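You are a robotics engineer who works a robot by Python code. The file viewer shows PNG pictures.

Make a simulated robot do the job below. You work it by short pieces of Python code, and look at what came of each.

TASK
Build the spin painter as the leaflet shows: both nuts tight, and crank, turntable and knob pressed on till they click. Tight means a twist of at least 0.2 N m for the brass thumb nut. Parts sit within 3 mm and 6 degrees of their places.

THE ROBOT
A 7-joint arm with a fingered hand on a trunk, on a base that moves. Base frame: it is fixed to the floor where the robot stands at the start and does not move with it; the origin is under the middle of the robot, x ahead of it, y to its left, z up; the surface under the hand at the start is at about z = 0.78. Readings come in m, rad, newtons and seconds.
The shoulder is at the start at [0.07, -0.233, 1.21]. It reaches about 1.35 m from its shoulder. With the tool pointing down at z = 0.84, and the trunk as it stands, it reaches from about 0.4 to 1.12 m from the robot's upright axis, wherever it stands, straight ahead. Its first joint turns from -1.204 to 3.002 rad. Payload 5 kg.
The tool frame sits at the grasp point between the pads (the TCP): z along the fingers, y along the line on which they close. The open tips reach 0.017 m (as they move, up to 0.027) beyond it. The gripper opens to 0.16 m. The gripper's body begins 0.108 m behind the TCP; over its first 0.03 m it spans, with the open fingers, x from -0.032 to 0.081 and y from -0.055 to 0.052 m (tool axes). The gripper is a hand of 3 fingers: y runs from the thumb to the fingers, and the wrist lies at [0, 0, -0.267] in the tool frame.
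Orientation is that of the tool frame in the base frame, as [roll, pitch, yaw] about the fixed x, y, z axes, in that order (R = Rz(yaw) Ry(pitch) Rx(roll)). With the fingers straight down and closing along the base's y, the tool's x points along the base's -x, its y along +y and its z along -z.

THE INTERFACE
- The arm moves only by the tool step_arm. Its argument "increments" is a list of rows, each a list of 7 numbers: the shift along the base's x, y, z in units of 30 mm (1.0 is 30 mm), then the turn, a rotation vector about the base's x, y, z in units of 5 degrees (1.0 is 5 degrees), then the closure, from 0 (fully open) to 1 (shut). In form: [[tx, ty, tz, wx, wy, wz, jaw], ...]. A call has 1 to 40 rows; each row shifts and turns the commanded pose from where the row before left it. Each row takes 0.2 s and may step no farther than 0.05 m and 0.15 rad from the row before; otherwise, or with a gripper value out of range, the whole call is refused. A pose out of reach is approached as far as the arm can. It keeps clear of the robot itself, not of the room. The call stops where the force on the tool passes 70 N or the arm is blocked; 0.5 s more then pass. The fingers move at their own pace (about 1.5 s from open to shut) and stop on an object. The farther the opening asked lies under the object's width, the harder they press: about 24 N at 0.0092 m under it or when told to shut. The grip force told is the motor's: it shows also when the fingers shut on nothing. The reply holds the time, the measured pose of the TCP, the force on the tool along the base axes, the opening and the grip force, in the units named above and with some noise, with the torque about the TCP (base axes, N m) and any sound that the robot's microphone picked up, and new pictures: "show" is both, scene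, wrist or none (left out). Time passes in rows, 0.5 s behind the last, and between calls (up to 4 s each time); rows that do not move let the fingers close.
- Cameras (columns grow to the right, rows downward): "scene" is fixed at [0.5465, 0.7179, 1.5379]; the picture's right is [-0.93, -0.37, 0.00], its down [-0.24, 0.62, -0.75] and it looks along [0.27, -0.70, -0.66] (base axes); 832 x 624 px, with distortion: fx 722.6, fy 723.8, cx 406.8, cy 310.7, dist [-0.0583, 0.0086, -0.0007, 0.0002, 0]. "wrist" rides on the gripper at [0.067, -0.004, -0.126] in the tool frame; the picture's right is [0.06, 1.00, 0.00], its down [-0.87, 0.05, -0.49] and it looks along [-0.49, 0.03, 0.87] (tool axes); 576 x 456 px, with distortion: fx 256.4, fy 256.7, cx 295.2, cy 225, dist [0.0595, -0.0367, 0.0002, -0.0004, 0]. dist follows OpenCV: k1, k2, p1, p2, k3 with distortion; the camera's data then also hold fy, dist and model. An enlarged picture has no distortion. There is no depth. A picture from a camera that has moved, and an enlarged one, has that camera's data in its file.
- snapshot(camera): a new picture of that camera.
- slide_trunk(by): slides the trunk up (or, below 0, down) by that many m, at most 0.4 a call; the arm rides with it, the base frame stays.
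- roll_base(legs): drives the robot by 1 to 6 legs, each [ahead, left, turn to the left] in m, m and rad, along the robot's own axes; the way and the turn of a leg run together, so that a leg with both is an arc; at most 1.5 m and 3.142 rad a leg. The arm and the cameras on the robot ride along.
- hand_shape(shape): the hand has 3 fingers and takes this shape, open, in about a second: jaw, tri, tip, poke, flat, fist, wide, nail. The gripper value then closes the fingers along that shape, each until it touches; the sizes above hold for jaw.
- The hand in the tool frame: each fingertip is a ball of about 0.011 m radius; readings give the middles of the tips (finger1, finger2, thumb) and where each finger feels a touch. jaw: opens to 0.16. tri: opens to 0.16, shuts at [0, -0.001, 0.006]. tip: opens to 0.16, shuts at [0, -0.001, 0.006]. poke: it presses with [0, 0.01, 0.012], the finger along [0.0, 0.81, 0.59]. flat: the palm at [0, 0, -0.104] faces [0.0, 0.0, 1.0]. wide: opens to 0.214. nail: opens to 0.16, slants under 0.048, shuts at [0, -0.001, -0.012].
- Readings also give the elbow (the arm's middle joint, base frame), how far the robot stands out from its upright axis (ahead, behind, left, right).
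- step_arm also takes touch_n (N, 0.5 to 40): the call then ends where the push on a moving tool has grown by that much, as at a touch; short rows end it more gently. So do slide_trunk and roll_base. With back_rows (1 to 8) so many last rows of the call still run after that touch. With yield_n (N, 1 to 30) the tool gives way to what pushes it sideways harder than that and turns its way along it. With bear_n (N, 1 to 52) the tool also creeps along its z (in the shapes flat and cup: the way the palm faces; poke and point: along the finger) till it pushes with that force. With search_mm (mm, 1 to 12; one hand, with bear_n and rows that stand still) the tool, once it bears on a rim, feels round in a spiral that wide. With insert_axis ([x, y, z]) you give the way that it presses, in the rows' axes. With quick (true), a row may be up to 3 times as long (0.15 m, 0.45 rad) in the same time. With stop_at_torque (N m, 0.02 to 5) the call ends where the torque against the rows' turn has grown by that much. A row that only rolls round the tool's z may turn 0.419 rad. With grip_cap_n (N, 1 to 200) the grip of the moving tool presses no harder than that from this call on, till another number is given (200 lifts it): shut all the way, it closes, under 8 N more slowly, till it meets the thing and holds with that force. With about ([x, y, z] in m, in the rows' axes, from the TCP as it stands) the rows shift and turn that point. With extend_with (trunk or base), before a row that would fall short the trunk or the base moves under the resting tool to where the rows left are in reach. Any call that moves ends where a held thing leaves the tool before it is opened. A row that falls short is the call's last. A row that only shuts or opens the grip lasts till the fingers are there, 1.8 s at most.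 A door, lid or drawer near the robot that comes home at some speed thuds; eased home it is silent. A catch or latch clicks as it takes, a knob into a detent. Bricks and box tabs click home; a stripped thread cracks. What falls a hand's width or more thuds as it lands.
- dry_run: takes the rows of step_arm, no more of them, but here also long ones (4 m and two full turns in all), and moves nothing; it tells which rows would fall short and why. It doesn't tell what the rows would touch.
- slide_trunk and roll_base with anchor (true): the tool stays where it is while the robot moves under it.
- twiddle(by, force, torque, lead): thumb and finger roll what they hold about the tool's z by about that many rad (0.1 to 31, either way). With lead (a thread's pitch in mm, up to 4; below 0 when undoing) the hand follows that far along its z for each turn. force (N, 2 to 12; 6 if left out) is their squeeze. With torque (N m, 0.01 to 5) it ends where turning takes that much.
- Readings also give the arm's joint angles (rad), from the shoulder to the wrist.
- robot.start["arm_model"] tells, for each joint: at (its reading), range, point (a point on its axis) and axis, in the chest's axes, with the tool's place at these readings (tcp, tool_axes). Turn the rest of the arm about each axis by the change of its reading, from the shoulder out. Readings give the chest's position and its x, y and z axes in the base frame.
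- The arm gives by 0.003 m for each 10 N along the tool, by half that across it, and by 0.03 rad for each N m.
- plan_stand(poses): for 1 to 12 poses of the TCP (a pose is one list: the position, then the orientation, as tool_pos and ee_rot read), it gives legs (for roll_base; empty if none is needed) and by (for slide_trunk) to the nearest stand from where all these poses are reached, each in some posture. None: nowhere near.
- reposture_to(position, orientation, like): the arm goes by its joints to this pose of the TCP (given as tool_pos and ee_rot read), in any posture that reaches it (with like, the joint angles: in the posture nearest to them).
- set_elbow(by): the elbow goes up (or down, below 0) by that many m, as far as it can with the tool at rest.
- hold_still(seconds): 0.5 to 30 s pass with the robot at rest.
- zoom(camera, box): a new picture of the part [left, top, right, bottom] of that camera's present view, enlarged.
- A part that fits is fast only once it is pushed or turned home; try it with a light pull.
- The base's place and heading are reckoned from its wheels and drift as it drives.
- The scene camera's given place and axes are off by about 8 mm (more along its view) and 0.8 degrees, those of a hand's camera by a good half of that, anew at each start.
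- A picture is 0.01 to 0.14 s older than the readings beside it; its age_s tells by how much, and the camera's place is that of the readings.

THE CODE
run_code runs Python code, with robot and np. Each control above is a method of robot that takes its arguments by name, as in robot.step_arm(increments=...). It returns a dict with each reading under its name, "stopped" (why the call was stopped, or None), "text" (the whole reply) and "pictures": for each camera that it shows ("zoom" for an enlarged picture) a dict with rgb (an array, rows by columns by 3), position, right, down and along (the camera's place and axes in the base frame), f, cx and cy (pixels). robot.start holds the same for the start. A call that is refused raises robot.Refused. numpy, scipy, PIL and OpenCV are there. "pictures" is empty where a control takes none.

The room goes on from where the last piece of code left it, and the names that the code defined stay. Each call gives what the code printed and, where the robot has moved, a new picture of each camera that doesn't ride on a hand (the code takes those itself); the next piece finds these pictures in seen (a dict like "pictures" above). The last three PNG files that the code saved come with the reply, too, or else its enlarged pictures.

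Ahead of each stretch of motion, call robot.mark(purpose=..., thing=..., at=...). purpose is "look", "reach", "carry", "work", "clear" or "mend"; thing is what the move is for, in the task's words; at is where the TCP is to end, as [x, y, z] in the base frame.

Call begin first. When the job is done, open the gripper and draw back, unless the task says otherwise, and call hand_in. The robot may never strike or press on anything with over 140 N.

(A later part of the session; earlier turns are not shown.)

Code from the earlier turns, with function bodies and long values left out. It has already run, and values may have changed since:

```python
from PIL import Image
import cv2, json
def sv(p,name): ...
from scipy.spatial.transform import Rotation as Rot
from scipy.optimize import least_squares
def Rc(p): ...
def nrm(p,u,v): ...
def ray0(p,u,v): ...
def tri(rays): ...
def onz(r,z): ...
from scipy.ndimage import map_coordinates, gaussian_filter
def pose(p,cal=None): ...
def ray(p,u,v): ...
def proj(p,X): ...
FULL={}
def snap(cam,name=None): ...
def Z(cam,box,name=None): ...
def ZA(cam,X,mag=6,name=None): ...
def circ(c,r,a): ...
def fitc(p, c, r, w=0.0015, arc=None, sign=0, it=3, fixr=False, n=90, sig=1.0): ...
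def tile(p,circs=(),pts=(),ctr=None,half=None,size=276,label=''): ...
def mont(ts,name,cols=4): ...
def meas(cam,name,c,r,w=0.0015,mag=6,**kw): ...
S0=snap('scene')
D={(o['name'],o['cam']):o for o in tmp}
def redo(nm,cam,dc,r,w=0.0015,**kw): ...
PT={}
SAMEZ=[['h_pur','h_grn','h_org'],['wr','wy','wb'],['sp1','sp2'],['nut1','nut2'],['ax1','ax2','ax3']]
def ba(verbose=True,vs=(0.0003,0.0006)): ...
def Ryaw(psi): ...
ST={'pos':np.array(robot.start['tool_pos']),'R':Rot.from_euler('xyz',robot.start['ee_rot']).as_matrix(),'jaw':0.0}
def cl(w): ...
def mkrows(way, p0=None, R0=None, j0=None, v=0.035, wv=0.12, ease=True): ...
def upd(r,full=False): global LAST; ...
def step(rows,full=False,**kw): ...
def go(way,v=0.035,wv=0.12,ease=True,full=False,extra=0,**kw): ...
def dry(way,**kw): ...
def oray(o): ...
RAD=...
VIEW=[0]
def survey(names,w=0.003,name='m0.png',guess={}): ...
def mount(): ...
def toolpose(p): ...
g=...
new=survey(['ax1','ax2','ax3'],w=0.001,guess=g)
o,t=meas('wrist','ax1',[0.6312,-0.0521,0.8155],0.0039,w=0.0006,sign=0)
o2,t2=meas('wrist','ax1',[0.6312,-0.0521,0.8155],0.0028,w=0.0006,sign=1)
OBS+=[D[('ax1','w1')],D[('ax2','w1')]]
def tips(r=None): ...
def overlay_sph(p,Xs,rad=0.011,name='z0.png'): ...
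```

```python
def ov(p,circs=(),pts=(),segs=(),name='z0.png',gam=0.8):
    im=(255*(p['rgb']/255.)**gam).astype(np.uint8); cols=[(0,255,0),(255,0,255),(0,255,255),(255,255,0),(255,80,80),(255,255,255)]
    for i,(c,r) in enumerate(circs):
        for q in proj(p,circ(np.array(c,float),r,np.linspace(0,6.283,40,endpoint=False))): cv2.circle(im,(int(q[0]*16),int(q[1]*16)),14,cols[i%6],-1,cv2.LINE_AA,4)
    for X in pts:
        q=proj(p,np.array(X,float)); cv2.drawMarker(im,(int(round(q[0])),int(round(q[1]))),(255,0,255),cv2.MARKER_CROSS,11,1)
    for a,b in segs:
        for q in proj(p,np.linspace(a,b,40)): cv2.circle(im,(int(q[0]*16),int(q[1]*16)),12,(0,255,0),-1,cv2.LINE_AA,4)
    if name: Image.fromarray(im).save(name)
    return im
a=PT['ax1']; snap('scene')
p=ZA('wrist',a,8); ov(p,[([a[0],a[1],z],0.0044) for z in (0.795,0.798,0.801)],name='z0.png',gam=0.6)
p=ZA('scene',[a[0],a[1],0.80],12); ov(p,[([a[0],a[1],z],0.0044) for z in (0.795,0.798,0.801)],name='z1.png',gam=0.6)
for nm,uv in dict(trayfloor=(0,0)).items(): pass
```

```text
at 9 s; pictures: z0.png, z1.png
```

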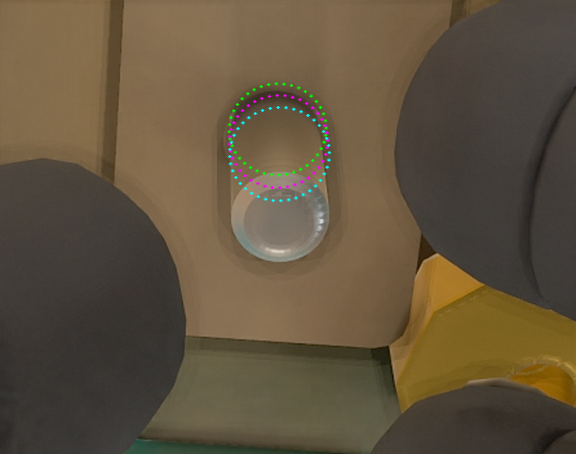

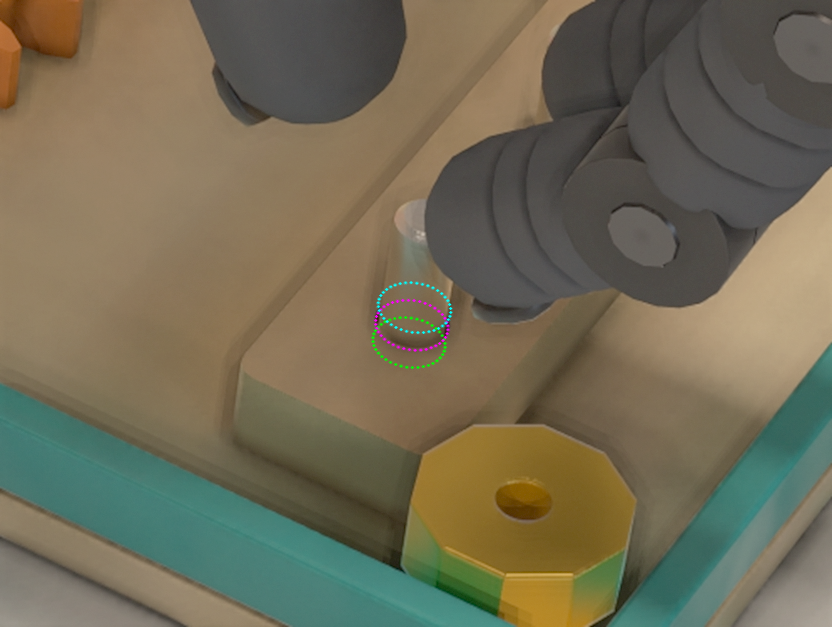

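```python
def tcp_for(X,R,off): return np.array(X,float)-R@np.array(off,float)
R=Ryaw(85); a=PT['ax1']; T=tcp_for([a[0],a[1],0.818],R,[-0.0078,-0.0002,0]); print(T)
robot.mark(purpose='reach',thing='first axle',at=T.tolist())
r=go([(T+[0,0,0.014],R),(T,)],v=0.007,wv=0.09)
def intool(X): return ST['R'].T@(np.array(X)-ST['pos'])
print('axle in tool',intool(a).round(4),r['fingertips'])
p=ZA('wrist',a,6); ov(p,[(a,0.004)],name='z0.png',gam=0.6); p=ZA('scene',a,8); ov(p,[(a,0.004)],name='z1.png',gam=0.6);
```

```text
[ 0.63070448 -0.0606457   0.818     ]
t 10.4 pos [ 0.6305 -0.0579  0.8188] yaw/tilt [84.91  0.06 -0.03] F [0.0, -0.8, -0.4] T [-0.02, 0.0, 0.0] w 0.0145 g 0.0 stop None
   | joints allow a turn about the tool's z of: [2.967, -3.142]
axle in tool [-0.0051 -0.0006  0.0025] [[0.0153, 0.0173, 0.0062], [-0.0153, 0.0169, 0.0059], [0.0001, -0.0187, 0.0049]]
at 10 s; pictures: scene, z0.png, z1.png
```

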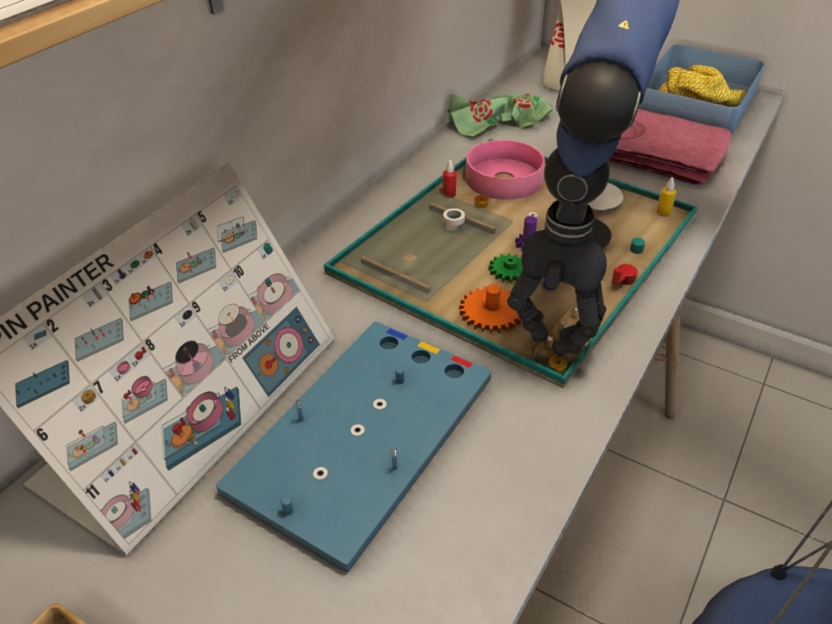

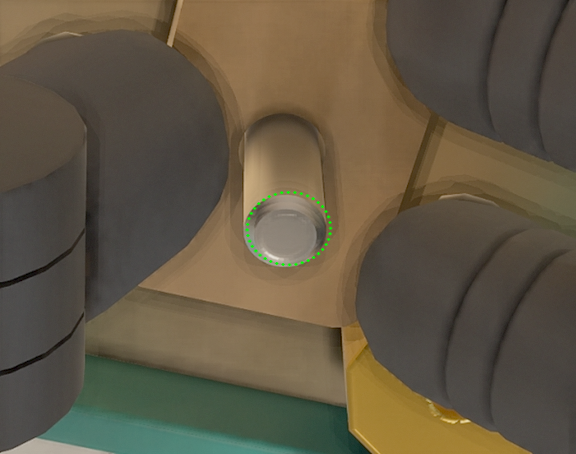

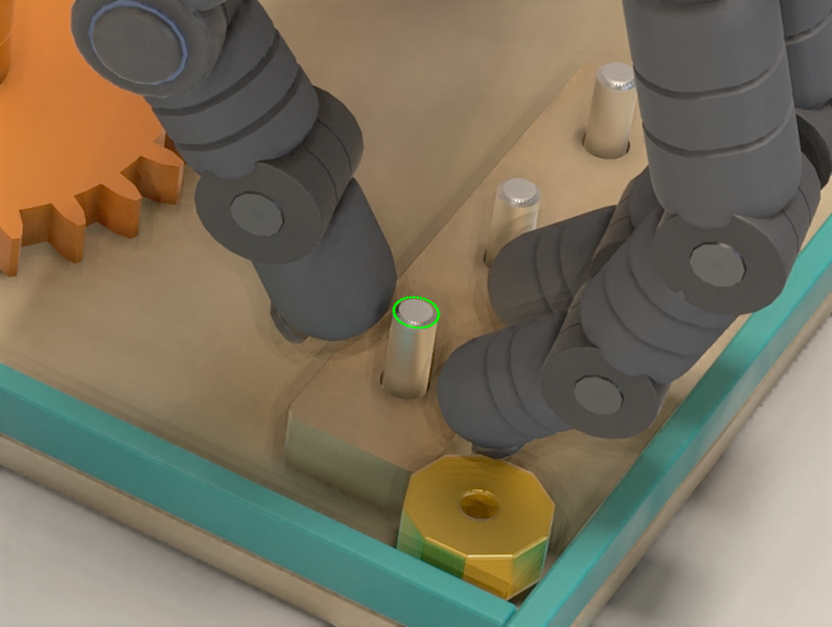

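```python
print(toolpose(snap('wrist'))[0])
r=go([(T,R)],extra=1)
print('axle in tool',intool(a).round(4))
```

```text
[ 0.63053042 -0.0578754   0.81876737]
t 10.9 pos [ 0.6301 -0.0617  0.8172] yaw/tilt [85.4   0.27  0.02] F [-0.2, -0.1, 0.5] T [0.01, 0.01, 0.0] w 0.0146 g 0.0 stop None
   | touch: [[0.0156, 0.0145, 0.0184], -, -]
   | joints allow a turn about the tool's z of: [2.967, -3.142]
axle in tool [-0.0089 -0.0008  0.001 ]
at 11 s; pictures: scene
```

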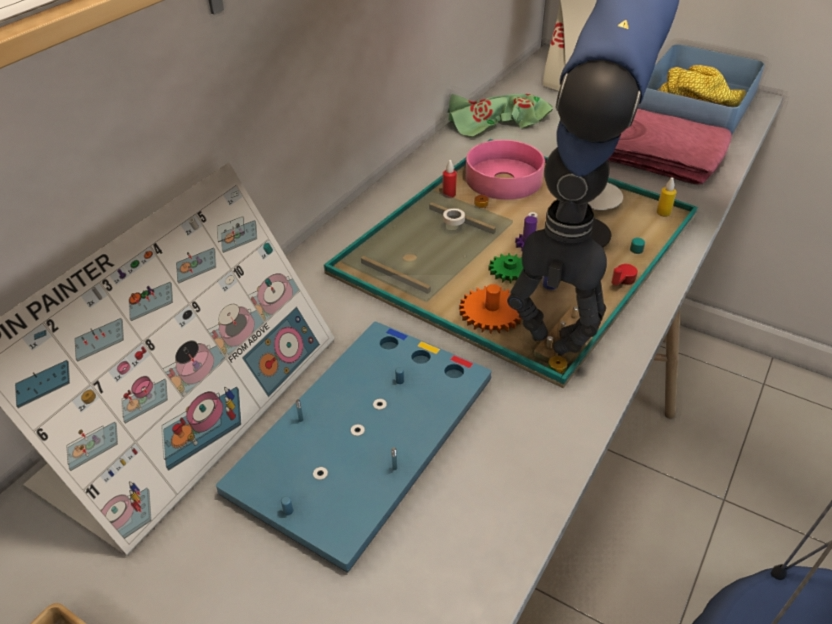

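```python
rows=[[0.0004/0.03,0.0012/0.03,0.0011/0.03,0,0,0,cl(0.014)],[0,0,0,0,0,0,1.0]]
r=step(rows,grip_cap_n=10)
print('axle in tool',intool(a).round(4),r['fingertips'])
p=ZA('wrist',a,6); ov(p,[(a,0.004)],name='z0.png',gam=0.6); p=ZA('scene',a,8); ov(p,[(a,0.004)],name='z1.png',gam=0.6);
```

```text
t 12.2 pos [ 0.6304 -0.0601  0.8181] yaw/tilt [85.33  0.33 -0.03] F [-0.7, 0.4, -0.3] T [0.0, 0.01, -0.01] w 0.0 g 6.0 stop None
   | touch: [-, [-0.0095, 0.0051, 0.0064], [-0.0059, -0.0025, 0.0047]]
   | joints allow a turn about the tool's z of: [2.967, -3.142]
axle in tool [-0.0072 -0.0006  0.0018] [[0.0145, 0.0074, 0.0048], [-0.0152, 0.0116, 0.0056], [0.0003, -0.0113, 0.0035]]
at 12 s; pictures: scene, z0.png, z1.png
```

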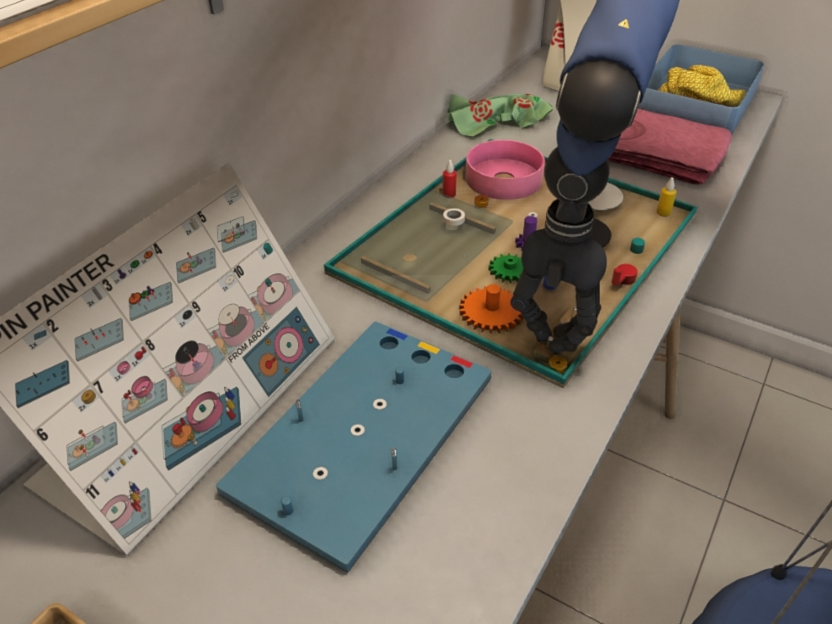

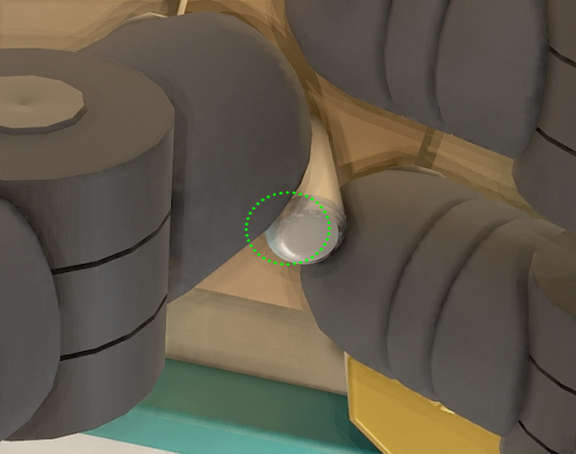

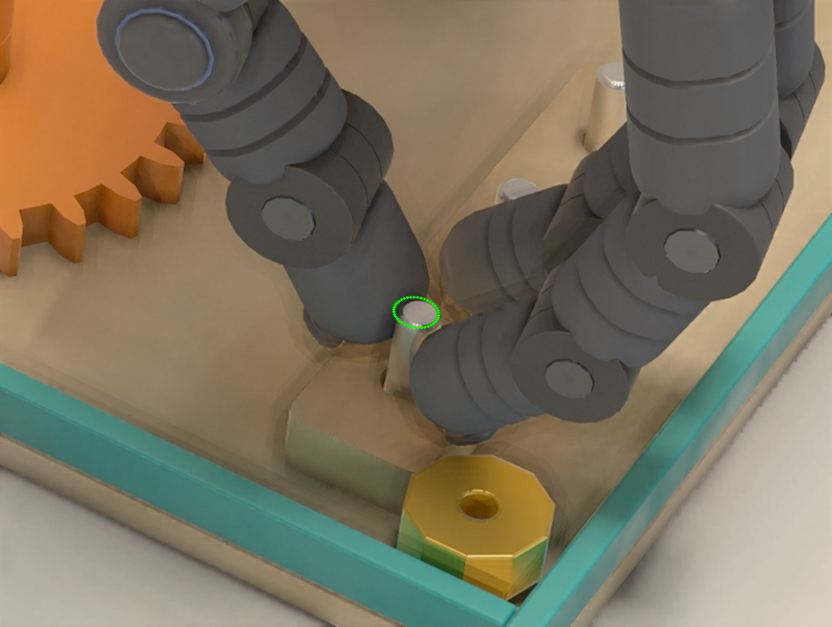

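```python
robot.mark(purpose='carry',thing='first axle',at=[0.846,0.255,0.82])
r=go([(ST['pos']+[-0.0008,0,0.016],None,None,0.006),(ST['pos']+[-0.0008,0,0.045],None,None,0.015)])
print(r['fingertips'])
def tw(x): return ST['pos']+ST['R']@np.array(x,float)
c=tw([-0.0075,0.001,0.015])
p=ZA('wrist',c,6); ov(p,name='z0.png',gam=0.6); p=ZA('scene',c,8); ov(p,name='z1.png',gam=0.6);
```

```text
t 13.8 pos [ 0.6307 -0.0602  0.8628] yaw/tilt [85.38  0.24  0.06] F [-0.2, -0.4, -0.8] T [0.0, 0.02, 0.0] w 0.0 g 9.9 stop None
   | touch: [-, [-0.01, 0.0062, 0.006], [-0.0038, -0.0008, 0.0046]]
   | joints allow a turn about the tool's z of: [2.793, -3.142]
[[0.0148, 0.0051, 0.0036], [-0.0145, 0.0121, 0.0074], [-0.0002, -0.0089, 0.004]]
at 14 s; pictures: scene, z0.png, z1.png
```

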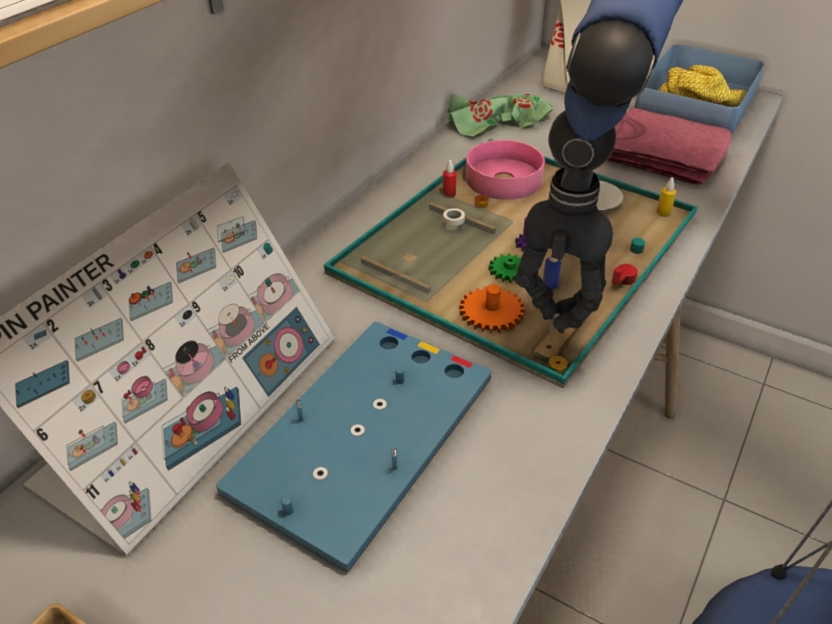

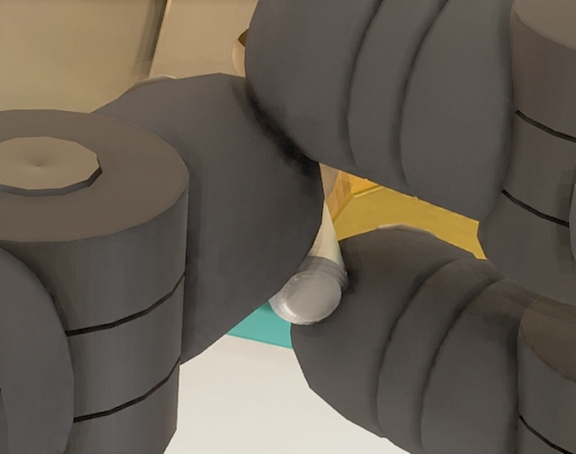

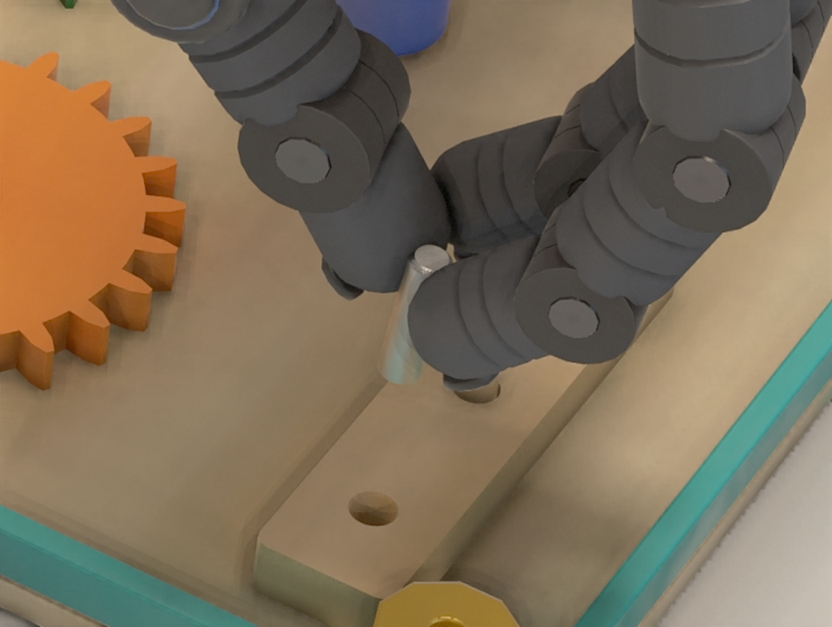

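```python
def frame(d):
    d=d/np.linalg.norm(d); u=np.cross([0,1.,0],d); u/=np.linalg.norm(u); return u,np.cross(d,u),d
def cyl_curve(p,top,d,item):
    # d points from the top down the axis. item: ('side',sgn,s0,s1,r) or ('rim',s,r,a0,a1) with image-like angles (0 = picture right, 90 = picture down)
    o,Rcam=pose(p); d=d/np.linalg.norm(d); v=top-o; v/=np.linalg.norm(v); n=np.cross(d,v); n/=np.linalg.norm(n)
    if item[0]=='side':
        _,sg,s0,s1,r=item[:5]
        if n@Rcam[:,0]<0: n=-n
        s=np.linspace(s0,s1,14); return top+s[:,None]*d+sg*r*n
    _,s,r,a0,a1=item[:5]; e1=Rcam[:,0]-d*(Rcam[:,0]@d); e1/=np.linalg.norm(e1); e2=np.cross(d,e1)
    if e2@Rcam[:,1]<0: e2=-e2
    a=np.radians(np.linspace(a0,a1,max(8,int(abs(a1-a0)/8)))); return top+s*d+r*(np.cos(a)[:,None]*e1+np.sin(a)[:,None]*e2)
def fitcurves(fun,x0,pics,w=(10,5,3),sig=None,sm=1.2):
    # fun(x) -> list of (picture index, Nx3 points)
    ims=[gaussian_filter(np.sqrt(p['rgb'].astype(float))*16,(sm,sm,0)) for p in pics]; x=np.array(x0,float); x00=x.copy()
    for ww in w:
        E=[]
        for i,X in fun(x):
            q=proj(pics[i],X); t=np.gradient(q,axis=0); t/=np.linalg.norm(t,axis=1)[:,None]; n=np.c_[-t[:,1],t[:,0]]
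            mm=np.linalg.norm(X.mean(0)-pose(pics[i])[0])/pics[i]['f']*1e3
            s=np.linspace(-1,1,41)*ww*0.1/mm; P=q[:,None]+s[None,:,None]*n[:,None]
            val=np.stack([map_coordinates(ims[i][...,ch],[P[...,1],P[...,0]],order=1,mode='nearest') for ch in range(3)],-1)
            G=np.linalg.norm(np.gradient(val,axis=1),axis=2); j=G.argmax(1); E.append((q+s[j][:,None]*n,n,mm))
        def res(x):
            out=[((proj(pics[i],X)-e)*n).sum(1)*mm/0.1 for (i,X),(e,n,mm) in zip(fun(x),E)]
            return np.concatenate(out+([(x-x00)/sig] if sig is not None else []))
        so=least_squares(res,x,loss='cauchy',f_scale=1.0,x_scale=1e-3); x=so.x
    sd=np.sqrt(np.diag(np.linalg.pinv(so.jac.T@so.jac)))
    return x,sd,float(np.median(np.abs(so.fun)))*0.1
def showcurves(cur,pics,name='m0.png',size=480,gam=0.65,margin=1.6):
    ts=[]
    for i,p in enumerate(pics):
        Q=[proj(p,X) for k,X in cur if k==i]
        if not Q: continue
        Q=np.vstack(Q); ctr=(Q.min(0)+Q.max(0))/2; half=max((Q.max(0)-Q.min(0)).max()/2*margin,40); s=size/(2*half); M=np.array([[s,0,size/2-s*ctr[0]],[0,s,size/2-s*ctr[1]]])
        o=cv2.warpAffine((255*(p['rgb']/255.)**gam).astype(np.uint8),M,(size,size),flags=cv2.INTER_CUBIC)
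        for q in Q@M[:,:2].T+M[:,2]: cv2.circle(o,(int(q[0]*16),int(q[1]*16)),18,(0,255,0),-1,cv2.LINE_AA,4)
        ts.append(o)
    mont(ts,name,len(ts))
pw=ZA('wrist',c,6); ps=ZA('scene',c,8)
top,e=tri([ray(pw,308,299),ray(ps,432,257)]); print(top,e,intool(top))
o,d=ray(ps,401,371)
for L in (0.028,0.030,0.032):
    b=(o-top)@d; t=-b+np.array([-1,1])*np.sqrt(max(0,b*b-((o-top)@(o-top)-L*L))); print(L,[( (o+tt*d-top)/L).round(3) for tt in t])
pc=Z('scene',[549,300,577,335],'z0.png')
```

```text
[ 0.62852812 -0.05224819  0.86199272] [np.float64(0.00032357858795298294), np.float64(0.00032357858795286455)] [-0.00769779  0.00283939  0.00086761]
0.028 [array([-0.046,  0.995, -0.092]), array([ 0.067,  0.002, -0.998])]
0.03 [array([-0.051,  0.998, -0.022]), array([ 0.07 , -0.068, -0.995])]
0.032 [array([-0.055,  0.998,  0.036]), array([ 0.073, -0.126, -0.989])]
at 14 s; pictures: z0.png
```

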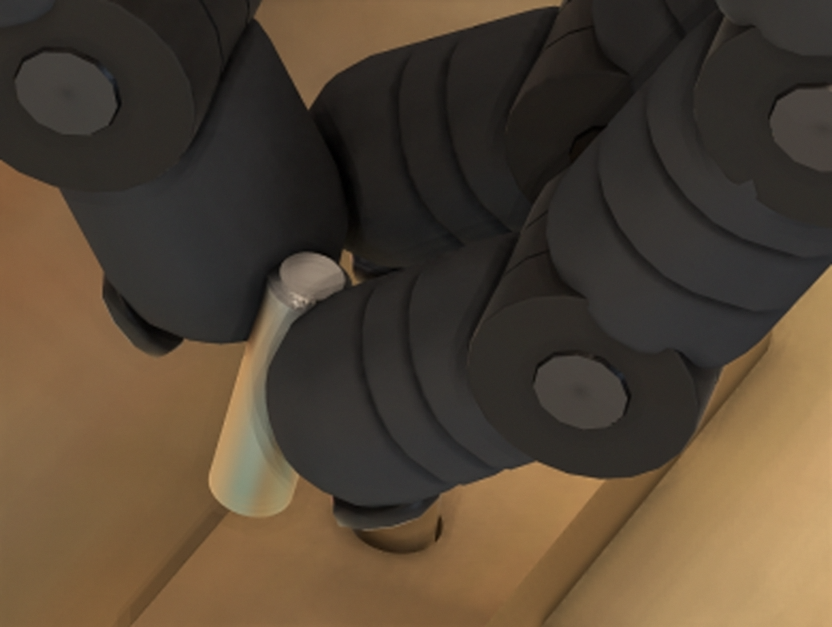

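```python
pics=[pw,pc]
def axfun(items):
    def f(x):
        d=np.array([x[3],x[4],-1.]); return [(i,cyl_curve(pics[i],x[:3]+(np.r_[x[5:7],0] if i==1 else 0),d,it)) for i,it in items]
    return f
items=[(0,('rim',0.0002,0.0031,0,360)),(0,('side',1,0.004,0.016,0.004)),(1,('rim',0.0002,0.003,-200,20)),(1,('side',-1,0.004,0.027,0.004)),(1,('side',1,0.023,0.028,0.004)),(1,('rim',0.0288,0.004,20,170))]
f=axfun(items); x,sd,e=fitcurves(f,[*top,0.068,-0.01,0,0],pics,w=(6,4,3),sig=np.array([.01,.01,.01,.3,.3,.0002,.0002]))
print(x.round(4),sd.round(4),e); showcurves(f(x),pics,size=600)
```

```text
[ 0.6287 -0.0523  0.862   0.094  -0.0436 -0.0005 -0.    ] [0.     0.0001 0.0001 0.0016 0.0028 0.     0.0002] 0.042524332256416504
at 14 s; pictures: m0.png
```

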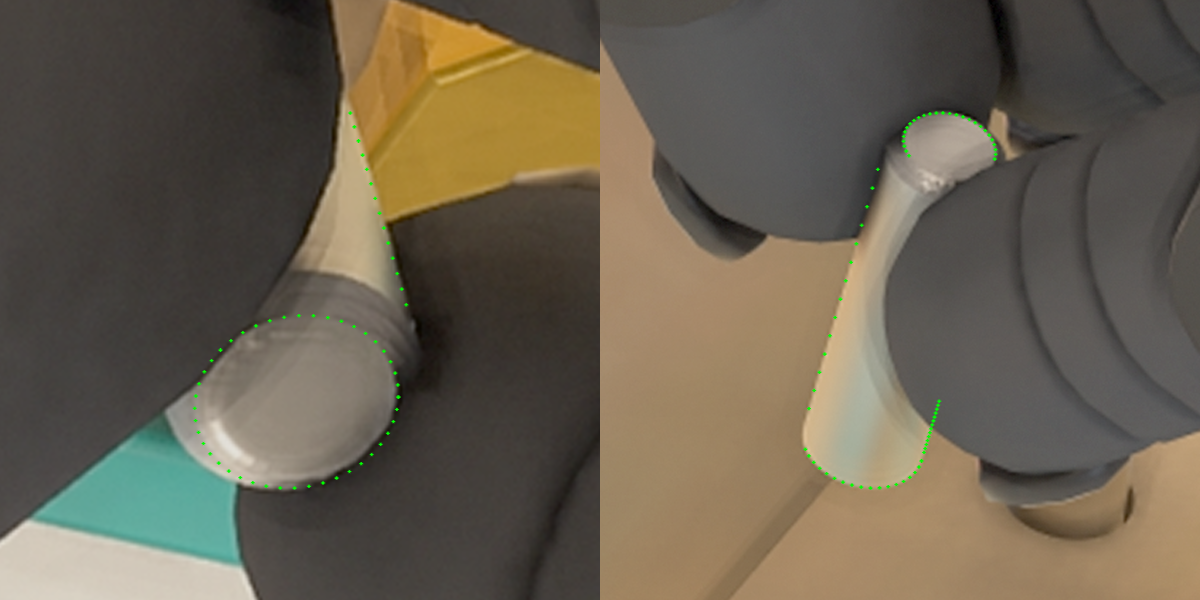

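```python
HELD={'top':intool(x[:3]),'d':ST['R'].T@(np.array([x[3],x[4],-1.])/np.linalg.norm([x[3],x[4],1]))}; print(HELD)
def ontoolx(p,uv,xx):
    o,d=ray(p,*uv); o=intool(o); d=ST['R'].T@d; return (o+d*(xx-o[0])/d[0]).round(4)
print('f dist',ontoolx(ps,(574,318),-0.027),'f mid',ontoolx(ps,(701,180),-0.028),'th dist',ontoolx(ps,(302,160),-0.013),'th mid',ontoolx(ps,(168,-12),-0.015))
ts=[]
PF={}
for k,uv in dict(studN=(395,467.5),studF=(301,419),postW=(399.5,381),postE=(287.5,512)).items():
    X=onz(ray(S0,*uv),0.7982); PF[k]=X; p=ZA('scene',X+[0,0,0.015],8); PF[k+'_p']=p
    r_=0.003 if k[0]=='s' else 0.006
    ts.append(tile(p,[(X+[0,0,z],r_) for z in (0,0.01,0.02,0.03,0.04)],[],proj(p,X+[0,0,0.018]),130,size=340,label=k)); print(k,X.round(4))
mont(ts,'m0.png')
```

```text
{'top': array([-0.00762275,  0.00267051,  0.00081216]), 'd': array([ 0.03633274, -0.10087401,  0.99423557])}
f dist [-0.027   0.0324 -0.0117] f mid [-0.028   0.0489 -0.0494] th dist [-0.013  -0.0207 -0.0173] th mid [-0.015  -0.0472 -0.0485]
studN [0.7628 0.222  0.7982]
studF [0.9086 0.1929 0.7982]
postW [0.811  0.0841 0.7982]
postE [0.8583 0.326  0.7982]
at 14 s; pictures: m0.png
```

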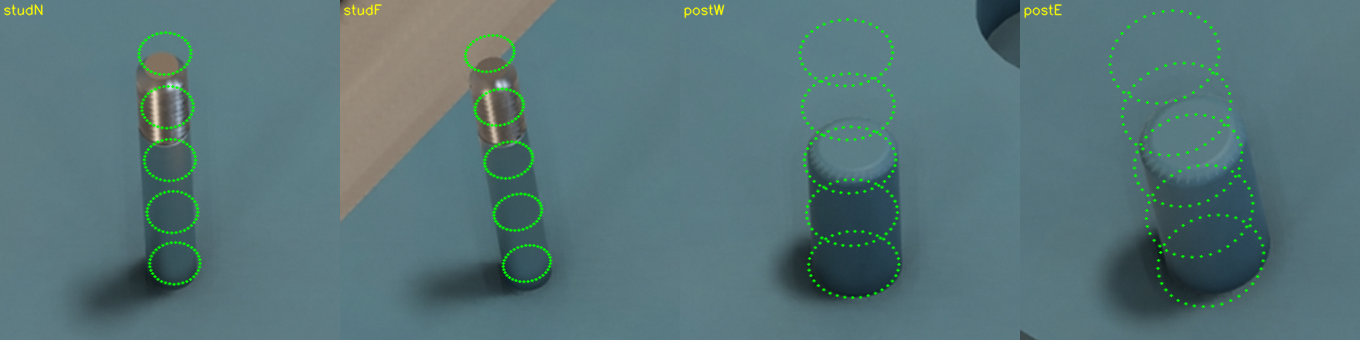

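```python
def upright(psi,d):
    R=Ryaw(psi); v=R@d; ax=np.cross(v,[0,0,-1.]); s=np.linalg.norm(ax)
    return R if s<1e-9 else Rot.from_rotvec(ax/s*np.arcsin(s)).as_matrix()@R
R=upright(112,HELD['d']); bot=HELD['top']+0.030*HELD['d']
T=tcp_for(PT['h_org']+[0,0,0.007],R,bot); print(T)
robot.mark(purpose='carry',thing='first axle',at=(T-[0,0,0.018]).tolist())
p0=ST['pos']
r=go([(p0+0.15*(T-p0)*[1,1,0]+[0,0,0.015],None),(np.r_[(p0+0.92*(T-p0))[:2],0.875],R),(T+[0,0,0.015],R,None,0.018),(T,R,None,0.01)],v=0.04,extra=1)
print(r['fingertips'])
def heldviews(s=0.015):
    c=tw(HELD['top']+s*HELD['d']); return [ZA('wrist',c,6),ZA('scene',c,10)]
pics=heldviews(0.02)
top=tw(HELD['top']); d=ST['R']@HELD['d']
ov(pics[0],[(top,0.003),(top+0.0285*d,0.004),(PT['h_org'],0.009)],name='z0.png',gam=0.6); ov(pics[1],[(top,0.003),(top+0.0285*d,0.004),(PT['h_org'],0.009)],name='z1.png',gam=0.7);
```

```text
[0.85153263 0.25636719 0.8363275 ]
t 17.8 pos [0.8506 0.2566 0.8363] yaw/tilt [111.72   5.95   0.01] F [0.2, 0.3, -0.3] T [0.0, -0.06, -0.02] w 0.0 g 9.9 stop None
   | touch: [-, [-0.0097, 0.0054, 0.0062], [-0.0037, -0.0006, 0.0046]]
   | joints allow a turn about the tool's z of: [3.84, -2.618]
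[[0.0148, 0.0051, 0.0036], [-0.0144, 0.0108, 0.0067], [-0.0002, -0.0089, 0.004]]
at 18 s; pictures: scene, z0.png, z1.png
```

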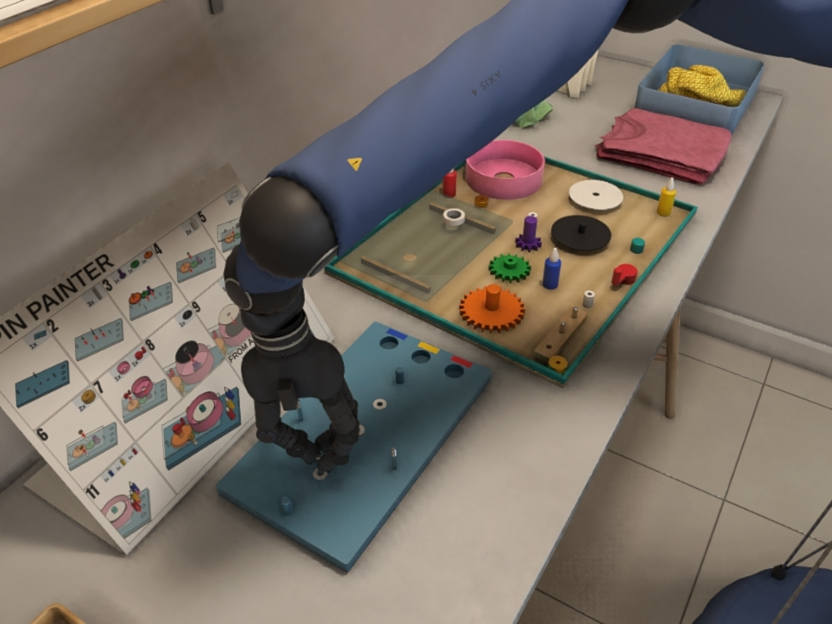

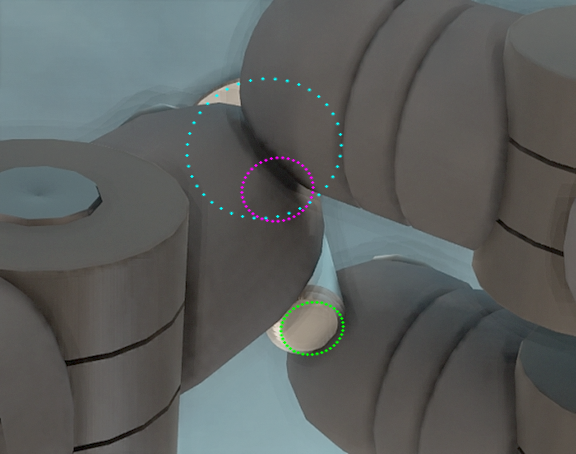

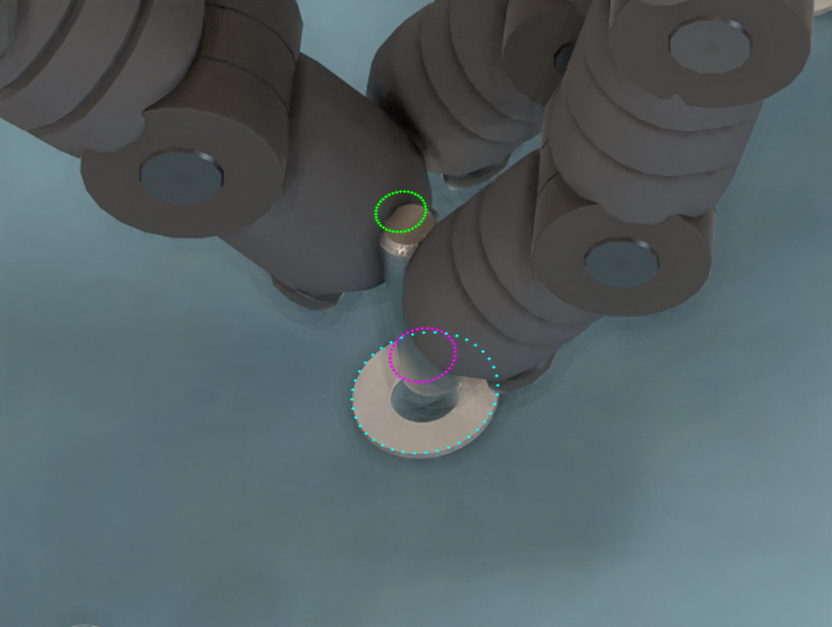

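```python
snap('wrist','w0.png')
new=survey(['h_pur','h_grn','wr','wy','wb'],w=0.002)
```

```text
h_pur out of view
wb out of view
at 18 s; pictures: w0.png, m0.png
```

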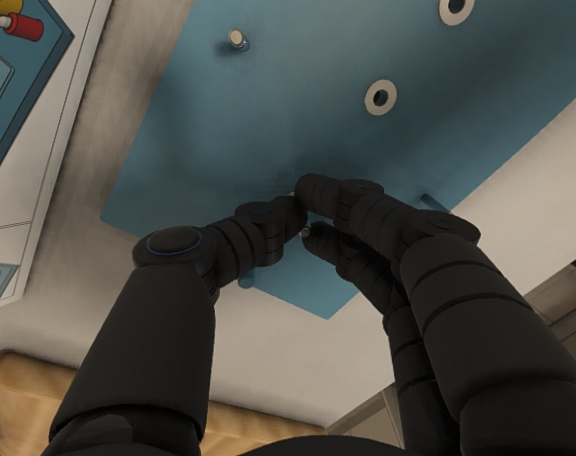

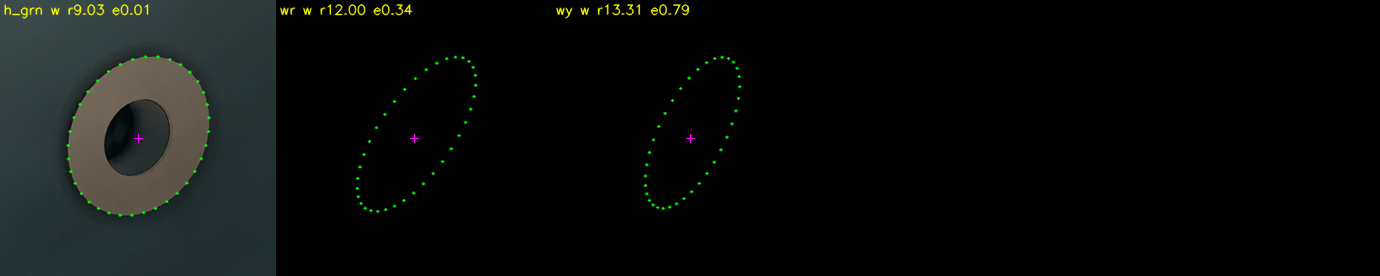

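```python
OBS.append(new[0]); ts=[]
def mkobs(p,name,uv,view,sig=None):
    o=dict(name=name,cam=p['cam'],position=np.array(p['position']),right=p['right'],down=p['down'],along=p['along'],n=nrm(p,*uv)[:2],view=view if p['cam']=='wrist' else -1); o['c']=onz(ray(p,*uv),0.83)
    if sig: o['sig']=sig
    return o
p=Z('wrist',[415,0,495,60]); c0=onz(ray(FULL['wrist'],457,5),0.7991)
c2,r2,e,Q=fitc(p,c0,0.009,0.002,arc=[(0,200)],sign=-1,fixr=True); print(c2,r2,e); ts.append(tile(p,[(c2,r2)],[c2],size=400)); oA=mkobs(p,'h_pur',proj(p,c2),VIEW[0],0.0002)
o,t=meas('wrist','studF',onz(ray(FULL['wrist'],236,37),0.836),0.002,w=0.001,sign=-1); o['view']=VIEW[0]; oB=o; ts.append(cv2.resize(t,(400,400)))
p=PF['studF_p']; ts.append(tile(p,[],[o['c']],proj(p,o['c']),30,size=400))
p=PF['studN_p']; ts.append(tile(p,[],[PF['studN']+[0,0,0.038]],proj(p,PF['studN']+[0,0,0.038]),30,size=400))
mont(ts,'m0.png')
print(o['c'],new[0]['c']-PT['h_grn'],c2-PT['h_pur'])
pics[1]=ZA('scene',tw(HELD['top']+0.015*HELD['d']),16,'z1.png')
```

```text
[0.82112702 0.1328081  0.7991    ] 0.009 1.6234392838270113e-05
[0.90947607 0.19416841 0.836     ] [0.00088231 0.00009571 0.        ] [ 0.00073828 -0.00024857  0.00002849]
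at 18 s; pictures: m0.png, z1.png
```

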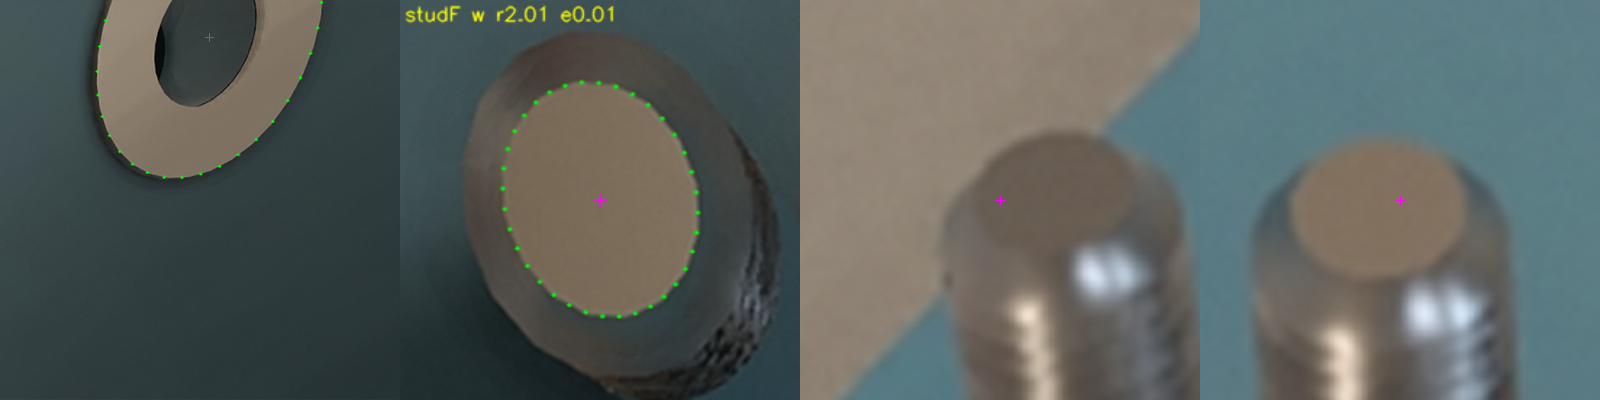

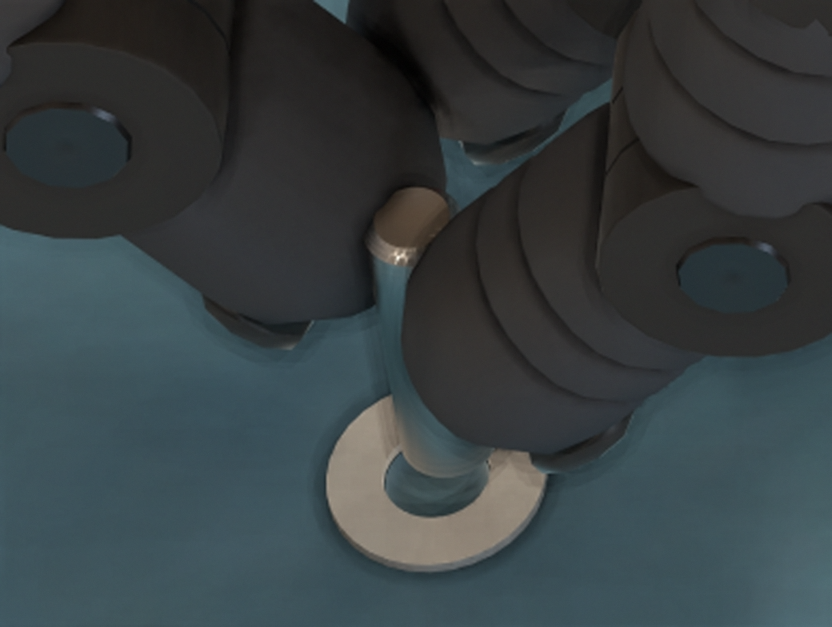

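```python
p=PF['studF_p']; OBS+= [oA,oB,mkobs(p,'studF',proj(p,oB['c'])+[8.25,-1.05],-1)]
p=PF['studN_p']; OBS+= [mkobs(p,'studN',proj(p,PF['studN']+[0,0,0.038])+[-3.15,1.2],-1)]
vB=VIEW[0]; VIEW[0]+=1; vA=VIEW[0]
OBS+=[mkobs(pc,'topA',(312,277),-1,0.0003),mkobs(pw,'topA',(308,299),vA,0.0002),mkobs(pics[1],'topB',(412,219),-1,0.0003),mkobs(pics[0],'topB',(309,327),vB,0.0002)]
PT['topA']=np.array([0.6287,-0.0523,0.862]); PT['topB']=tw(HELD['top'])
SAMEZ.append(['studF','studN'])
ba()
for n,p in (('topA',pw),('topB',pics[0])):
    tp,tR=toolpose(p); print(n,(tR.T@(PT[n]-tp)).round(4))
```

```text
cost 8.4 n 46
scene [ 2.5  2.   0.8 -2.7 -5.9 19.1] [2.2 2.8 2.8 1.1 2.1 1.8]
wrist [-4.3 -0.5  0.2  8.3  2.  -0.3] [0.5 1.8 3.  1.3 1.4 1.4]
ax1 [ 0.6319 -0.0525  0.8152] [0.3 0.4 3.4] res [(2, 0.06), (1, 0.05), (-1, 0.22)]
ax2 [ 0.621  -0.0911  0.8152] [0.4 0.4 3.4] res [(2, 0.08), (1, 0.09), (-1, 0.22)]
ax3 [ 0.6101 -0.1299  0.8152] [0.4 0.4 3.4] res [(2, 0.01), (-1, 0.1)]
green [ 0.7349 -0.2215  0.8068] [0.5 0.5 3.5] res [(-1, 0.08), (0, 0.01), (1, 0.03)]
h_grn [0.8312 0.1843 0.7983] [0.5 0.4 3.4] res [(-1, 0.04), (0, 0.05), (1, 0.05), (3, 0.03)]
h_org [0.847  0.2628 0.7984] [0.6 0.5 3.4] res [(-1, 0.03), (0, 0.06), (1, 0.07)]
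h_pur [0.821  0.1333 0.7983] [0.4 0.4 3.4] res [(-1, 0.08), (0, 0.03), (1, 0.03), (3, 0.13)]
nut1 [ 0.6124 -0.024   0.8005] [0.3 0.4 3.4] res [(-1, 0.01), (1, 0.01)]
nut2 [ 0.8348 -0.3931  0.8005] [0.7 1.  3.4] res [(-1, 0.03), (0, 0.01)]
ring [ 0.8613 -0.3083  0.8135] [0.7 0.9 3.5] res [(-1, 0.05), (0, 0.03)]
sp2 [ 0.7307 -0.3606  0.8092] [0.7 1.  3.5] res [(-1, 0.04), (0, 0.02)]
studF [0.9089 0.1942 0.8359] [0.6 0.5 3.5] res [(3, 0.08), (-1, 0.12)]
topA [ 0.6286 -0.0519  0.8608] [0.4 0.5 3.5] res [(-1, 0.13), (4, 0.06)]
topB [0.8448 0.2634 0.8338] [0.6 0.5 3.5] res [(-1, 0.07), (3, 0.03)]
wb [0.8541 0.0185 0.7974] [0.4 0.4 3.4] res [(-1, 0.03), (0, 0.04), (1, 0.06)]
wr [0.7462 0.0401 0.7974] [0.4 0.4 3.4] res [(-1, 0.05), (0, 0.05), (1, 0.04)]
wy [0.8002 0.0293 0.7974] [0.4 0.4 3.4] res [(-1, 0.03), (0, 0.03), (1, 0.02)]
view 0 [ 0.01 -0.04  0.18  0.28 -0.08  0.14]
view 1 [-0.18  0.06  0.16 -0.14  0.16 -0.07]
view 2 [ 0.43  0.07 -0.06  0.02 -0.26 -0.07]
view 3 [-0.06 -0.07 -0.28  0.03 -0.07 -0.03]
view 4 [-0.13 -0.01 -0.   -0.01  0.06  0.04]
topA [-0.0082  0.0026  0.0022]
topB [-0.0083  0.0026  0.0032]
at 18 s; pictures: none, as the robot has not moved
```

```python
items=[(0,('rim',0.0002,0.0031,0,360)),(0,('side',1,0.004,0.016,0.004)),(1,('rim',0.0002,0.003,-200,20)),(1,('side',-1,0.005,0.027,0.004)),(1,('rim',0.0288,0.004,40,170))]
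f=axfun(items); x,sd,e=fitcurves(f,[*PT['topB'],0,0,0,0],pics,w=(6,4,3),sig=np.array([.01,.01,.01,.3,.3,.0002,.0002]))
print(x.round(4),sd.round(4),e); showcurves(f(x),pics,size=600)
d=np.array([x[3],x[4],-1.]); d/=np.linalg.norm(d); print('bottom-hole',x[:3]+0.03*d-PT['h_org'])
```

```text
[ 0.8451  0.2635  0.834  -0.0115  0.0047 -0.0001 -0.0001] [0.0001 0.0001 0.0002 0.0029 0.0023 0.0002 0.0003] 0.06235579675003575
bottom-hole [-0.0022402   0.00092026  0.00566732]
at 18 s; pictures: m0.png
```

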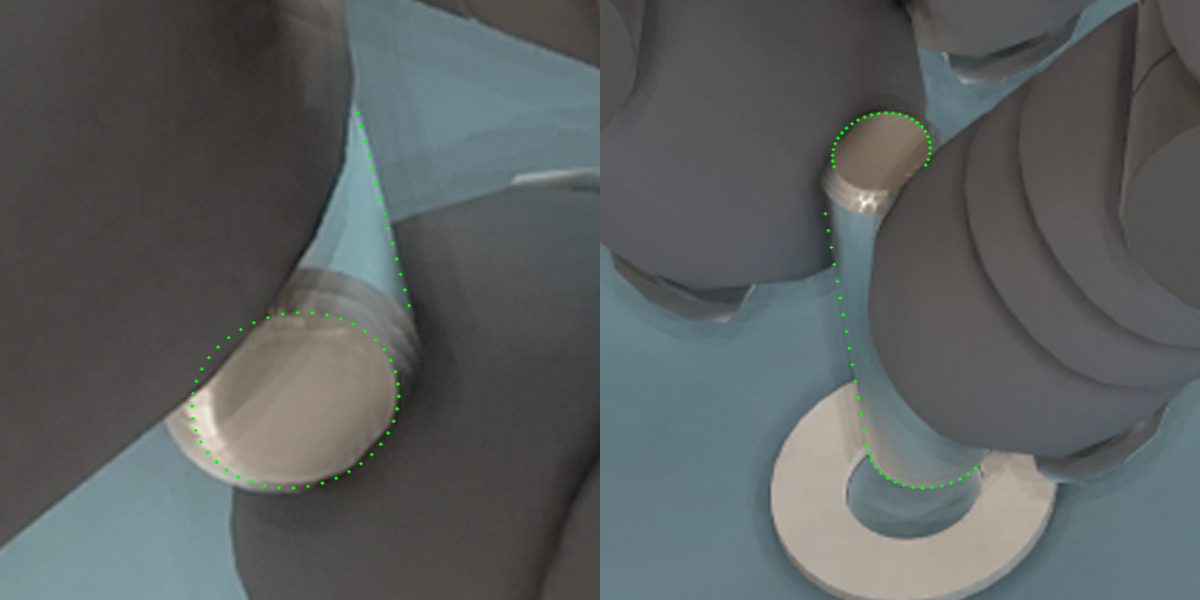

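```python
HELD={'top':intool(x[:3]),'d':ST['R'].T@d}
def tip_err(target,L=0.03): return tw(HELD['top']+L*HELD['d'])-target
e=tip_err(PT['h_org']); r=go([(ST['pos']-[e[0],e[1],e[2]-0.0012],)],v=0.003,extra=1)
print(tip_err(PT['h_org']))
p=ZA('scene',tw(HELD['top']+0.02*HELD['d']),16); top=tw(HELD['top']); d=ST['R']@HELD['d']
ov(p,[(top,0.003),(top+0.0288*d,0.004),(PT['h_org'],0.009)],name='z1.png',gam=0.7);
```

```text
t 18.8 pos [0.8524 0.2549 0.8323] yaw/tilt [111.74   5.99   0.03] F [-0.2, -0.8, -0.3] T [-0.01, 0.03, 0.0] w 0.0 g 10.1 stop None
   | touch: [-, [-0.0101, 0.0051, 0.0056], [-0.0039, -0.0012, 0.0052]]
   | joints allow a turn about the tool's z of: [3.84, -2.618]
[-0.00040414 -0.00082133  0.00162235]
at 19 s; pictures: scene, z1.png
```

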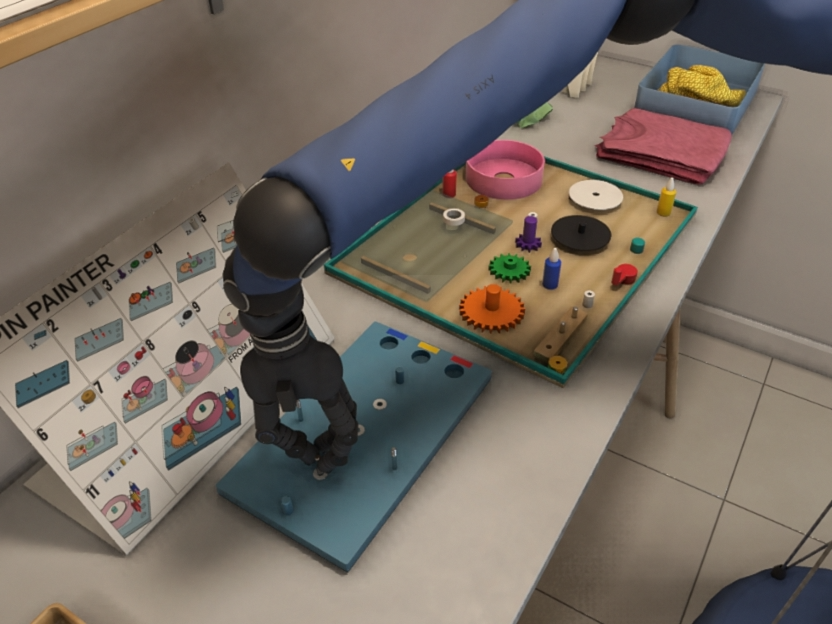

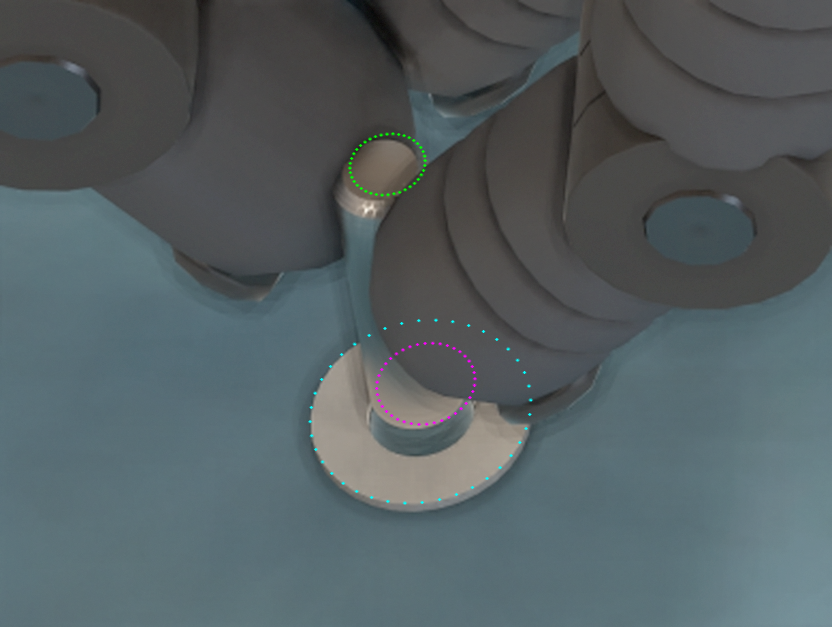

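```python
r=go([(ST['pos']+[0.0001,0.0004,-0.002],),(ST['pos']+[0.0001,0.0004,-0.016],)],v=0.002,ease=False,touch_n=4)
print(tip_err(PT['h_org']))
p=ZA('scene',tw(HELD['top']+0.01*HELD['d']),12); top=tw(HELD['top'])
ov(p,[(top,0.003),(PT['h_org'],0.009)],name='z1.png',gam=0.7);
```

```text
t 21.1 pos [0.8529 0.2557 0.8193] yaw/tilt [111.78   5.96  -0.02] F [-1.6, 0.1, -0.2] T [0.01, 0.03, -0.01] w 0.0 g 6.4 stop stopped in row 9: the force on the tool changed by as much as was asked; the commanded pose now lies on the row's line, as far along as the tool got
   | touch: [-, [-0.0106, 0.0049, 0.0064], [-0.0041, -0.002, 0.0058]]
   | joints allow a turn about the tool's z of: [3.84, -2.618]
   | stopped in row 9: the force on the tool changed by as much as was asked; the commanded pose now lies on the row's line, as far along as the tool got
[ 0.00006747 -0.00003561 -0.01136782]
at 21 s; pictures: scene, z1.png
```

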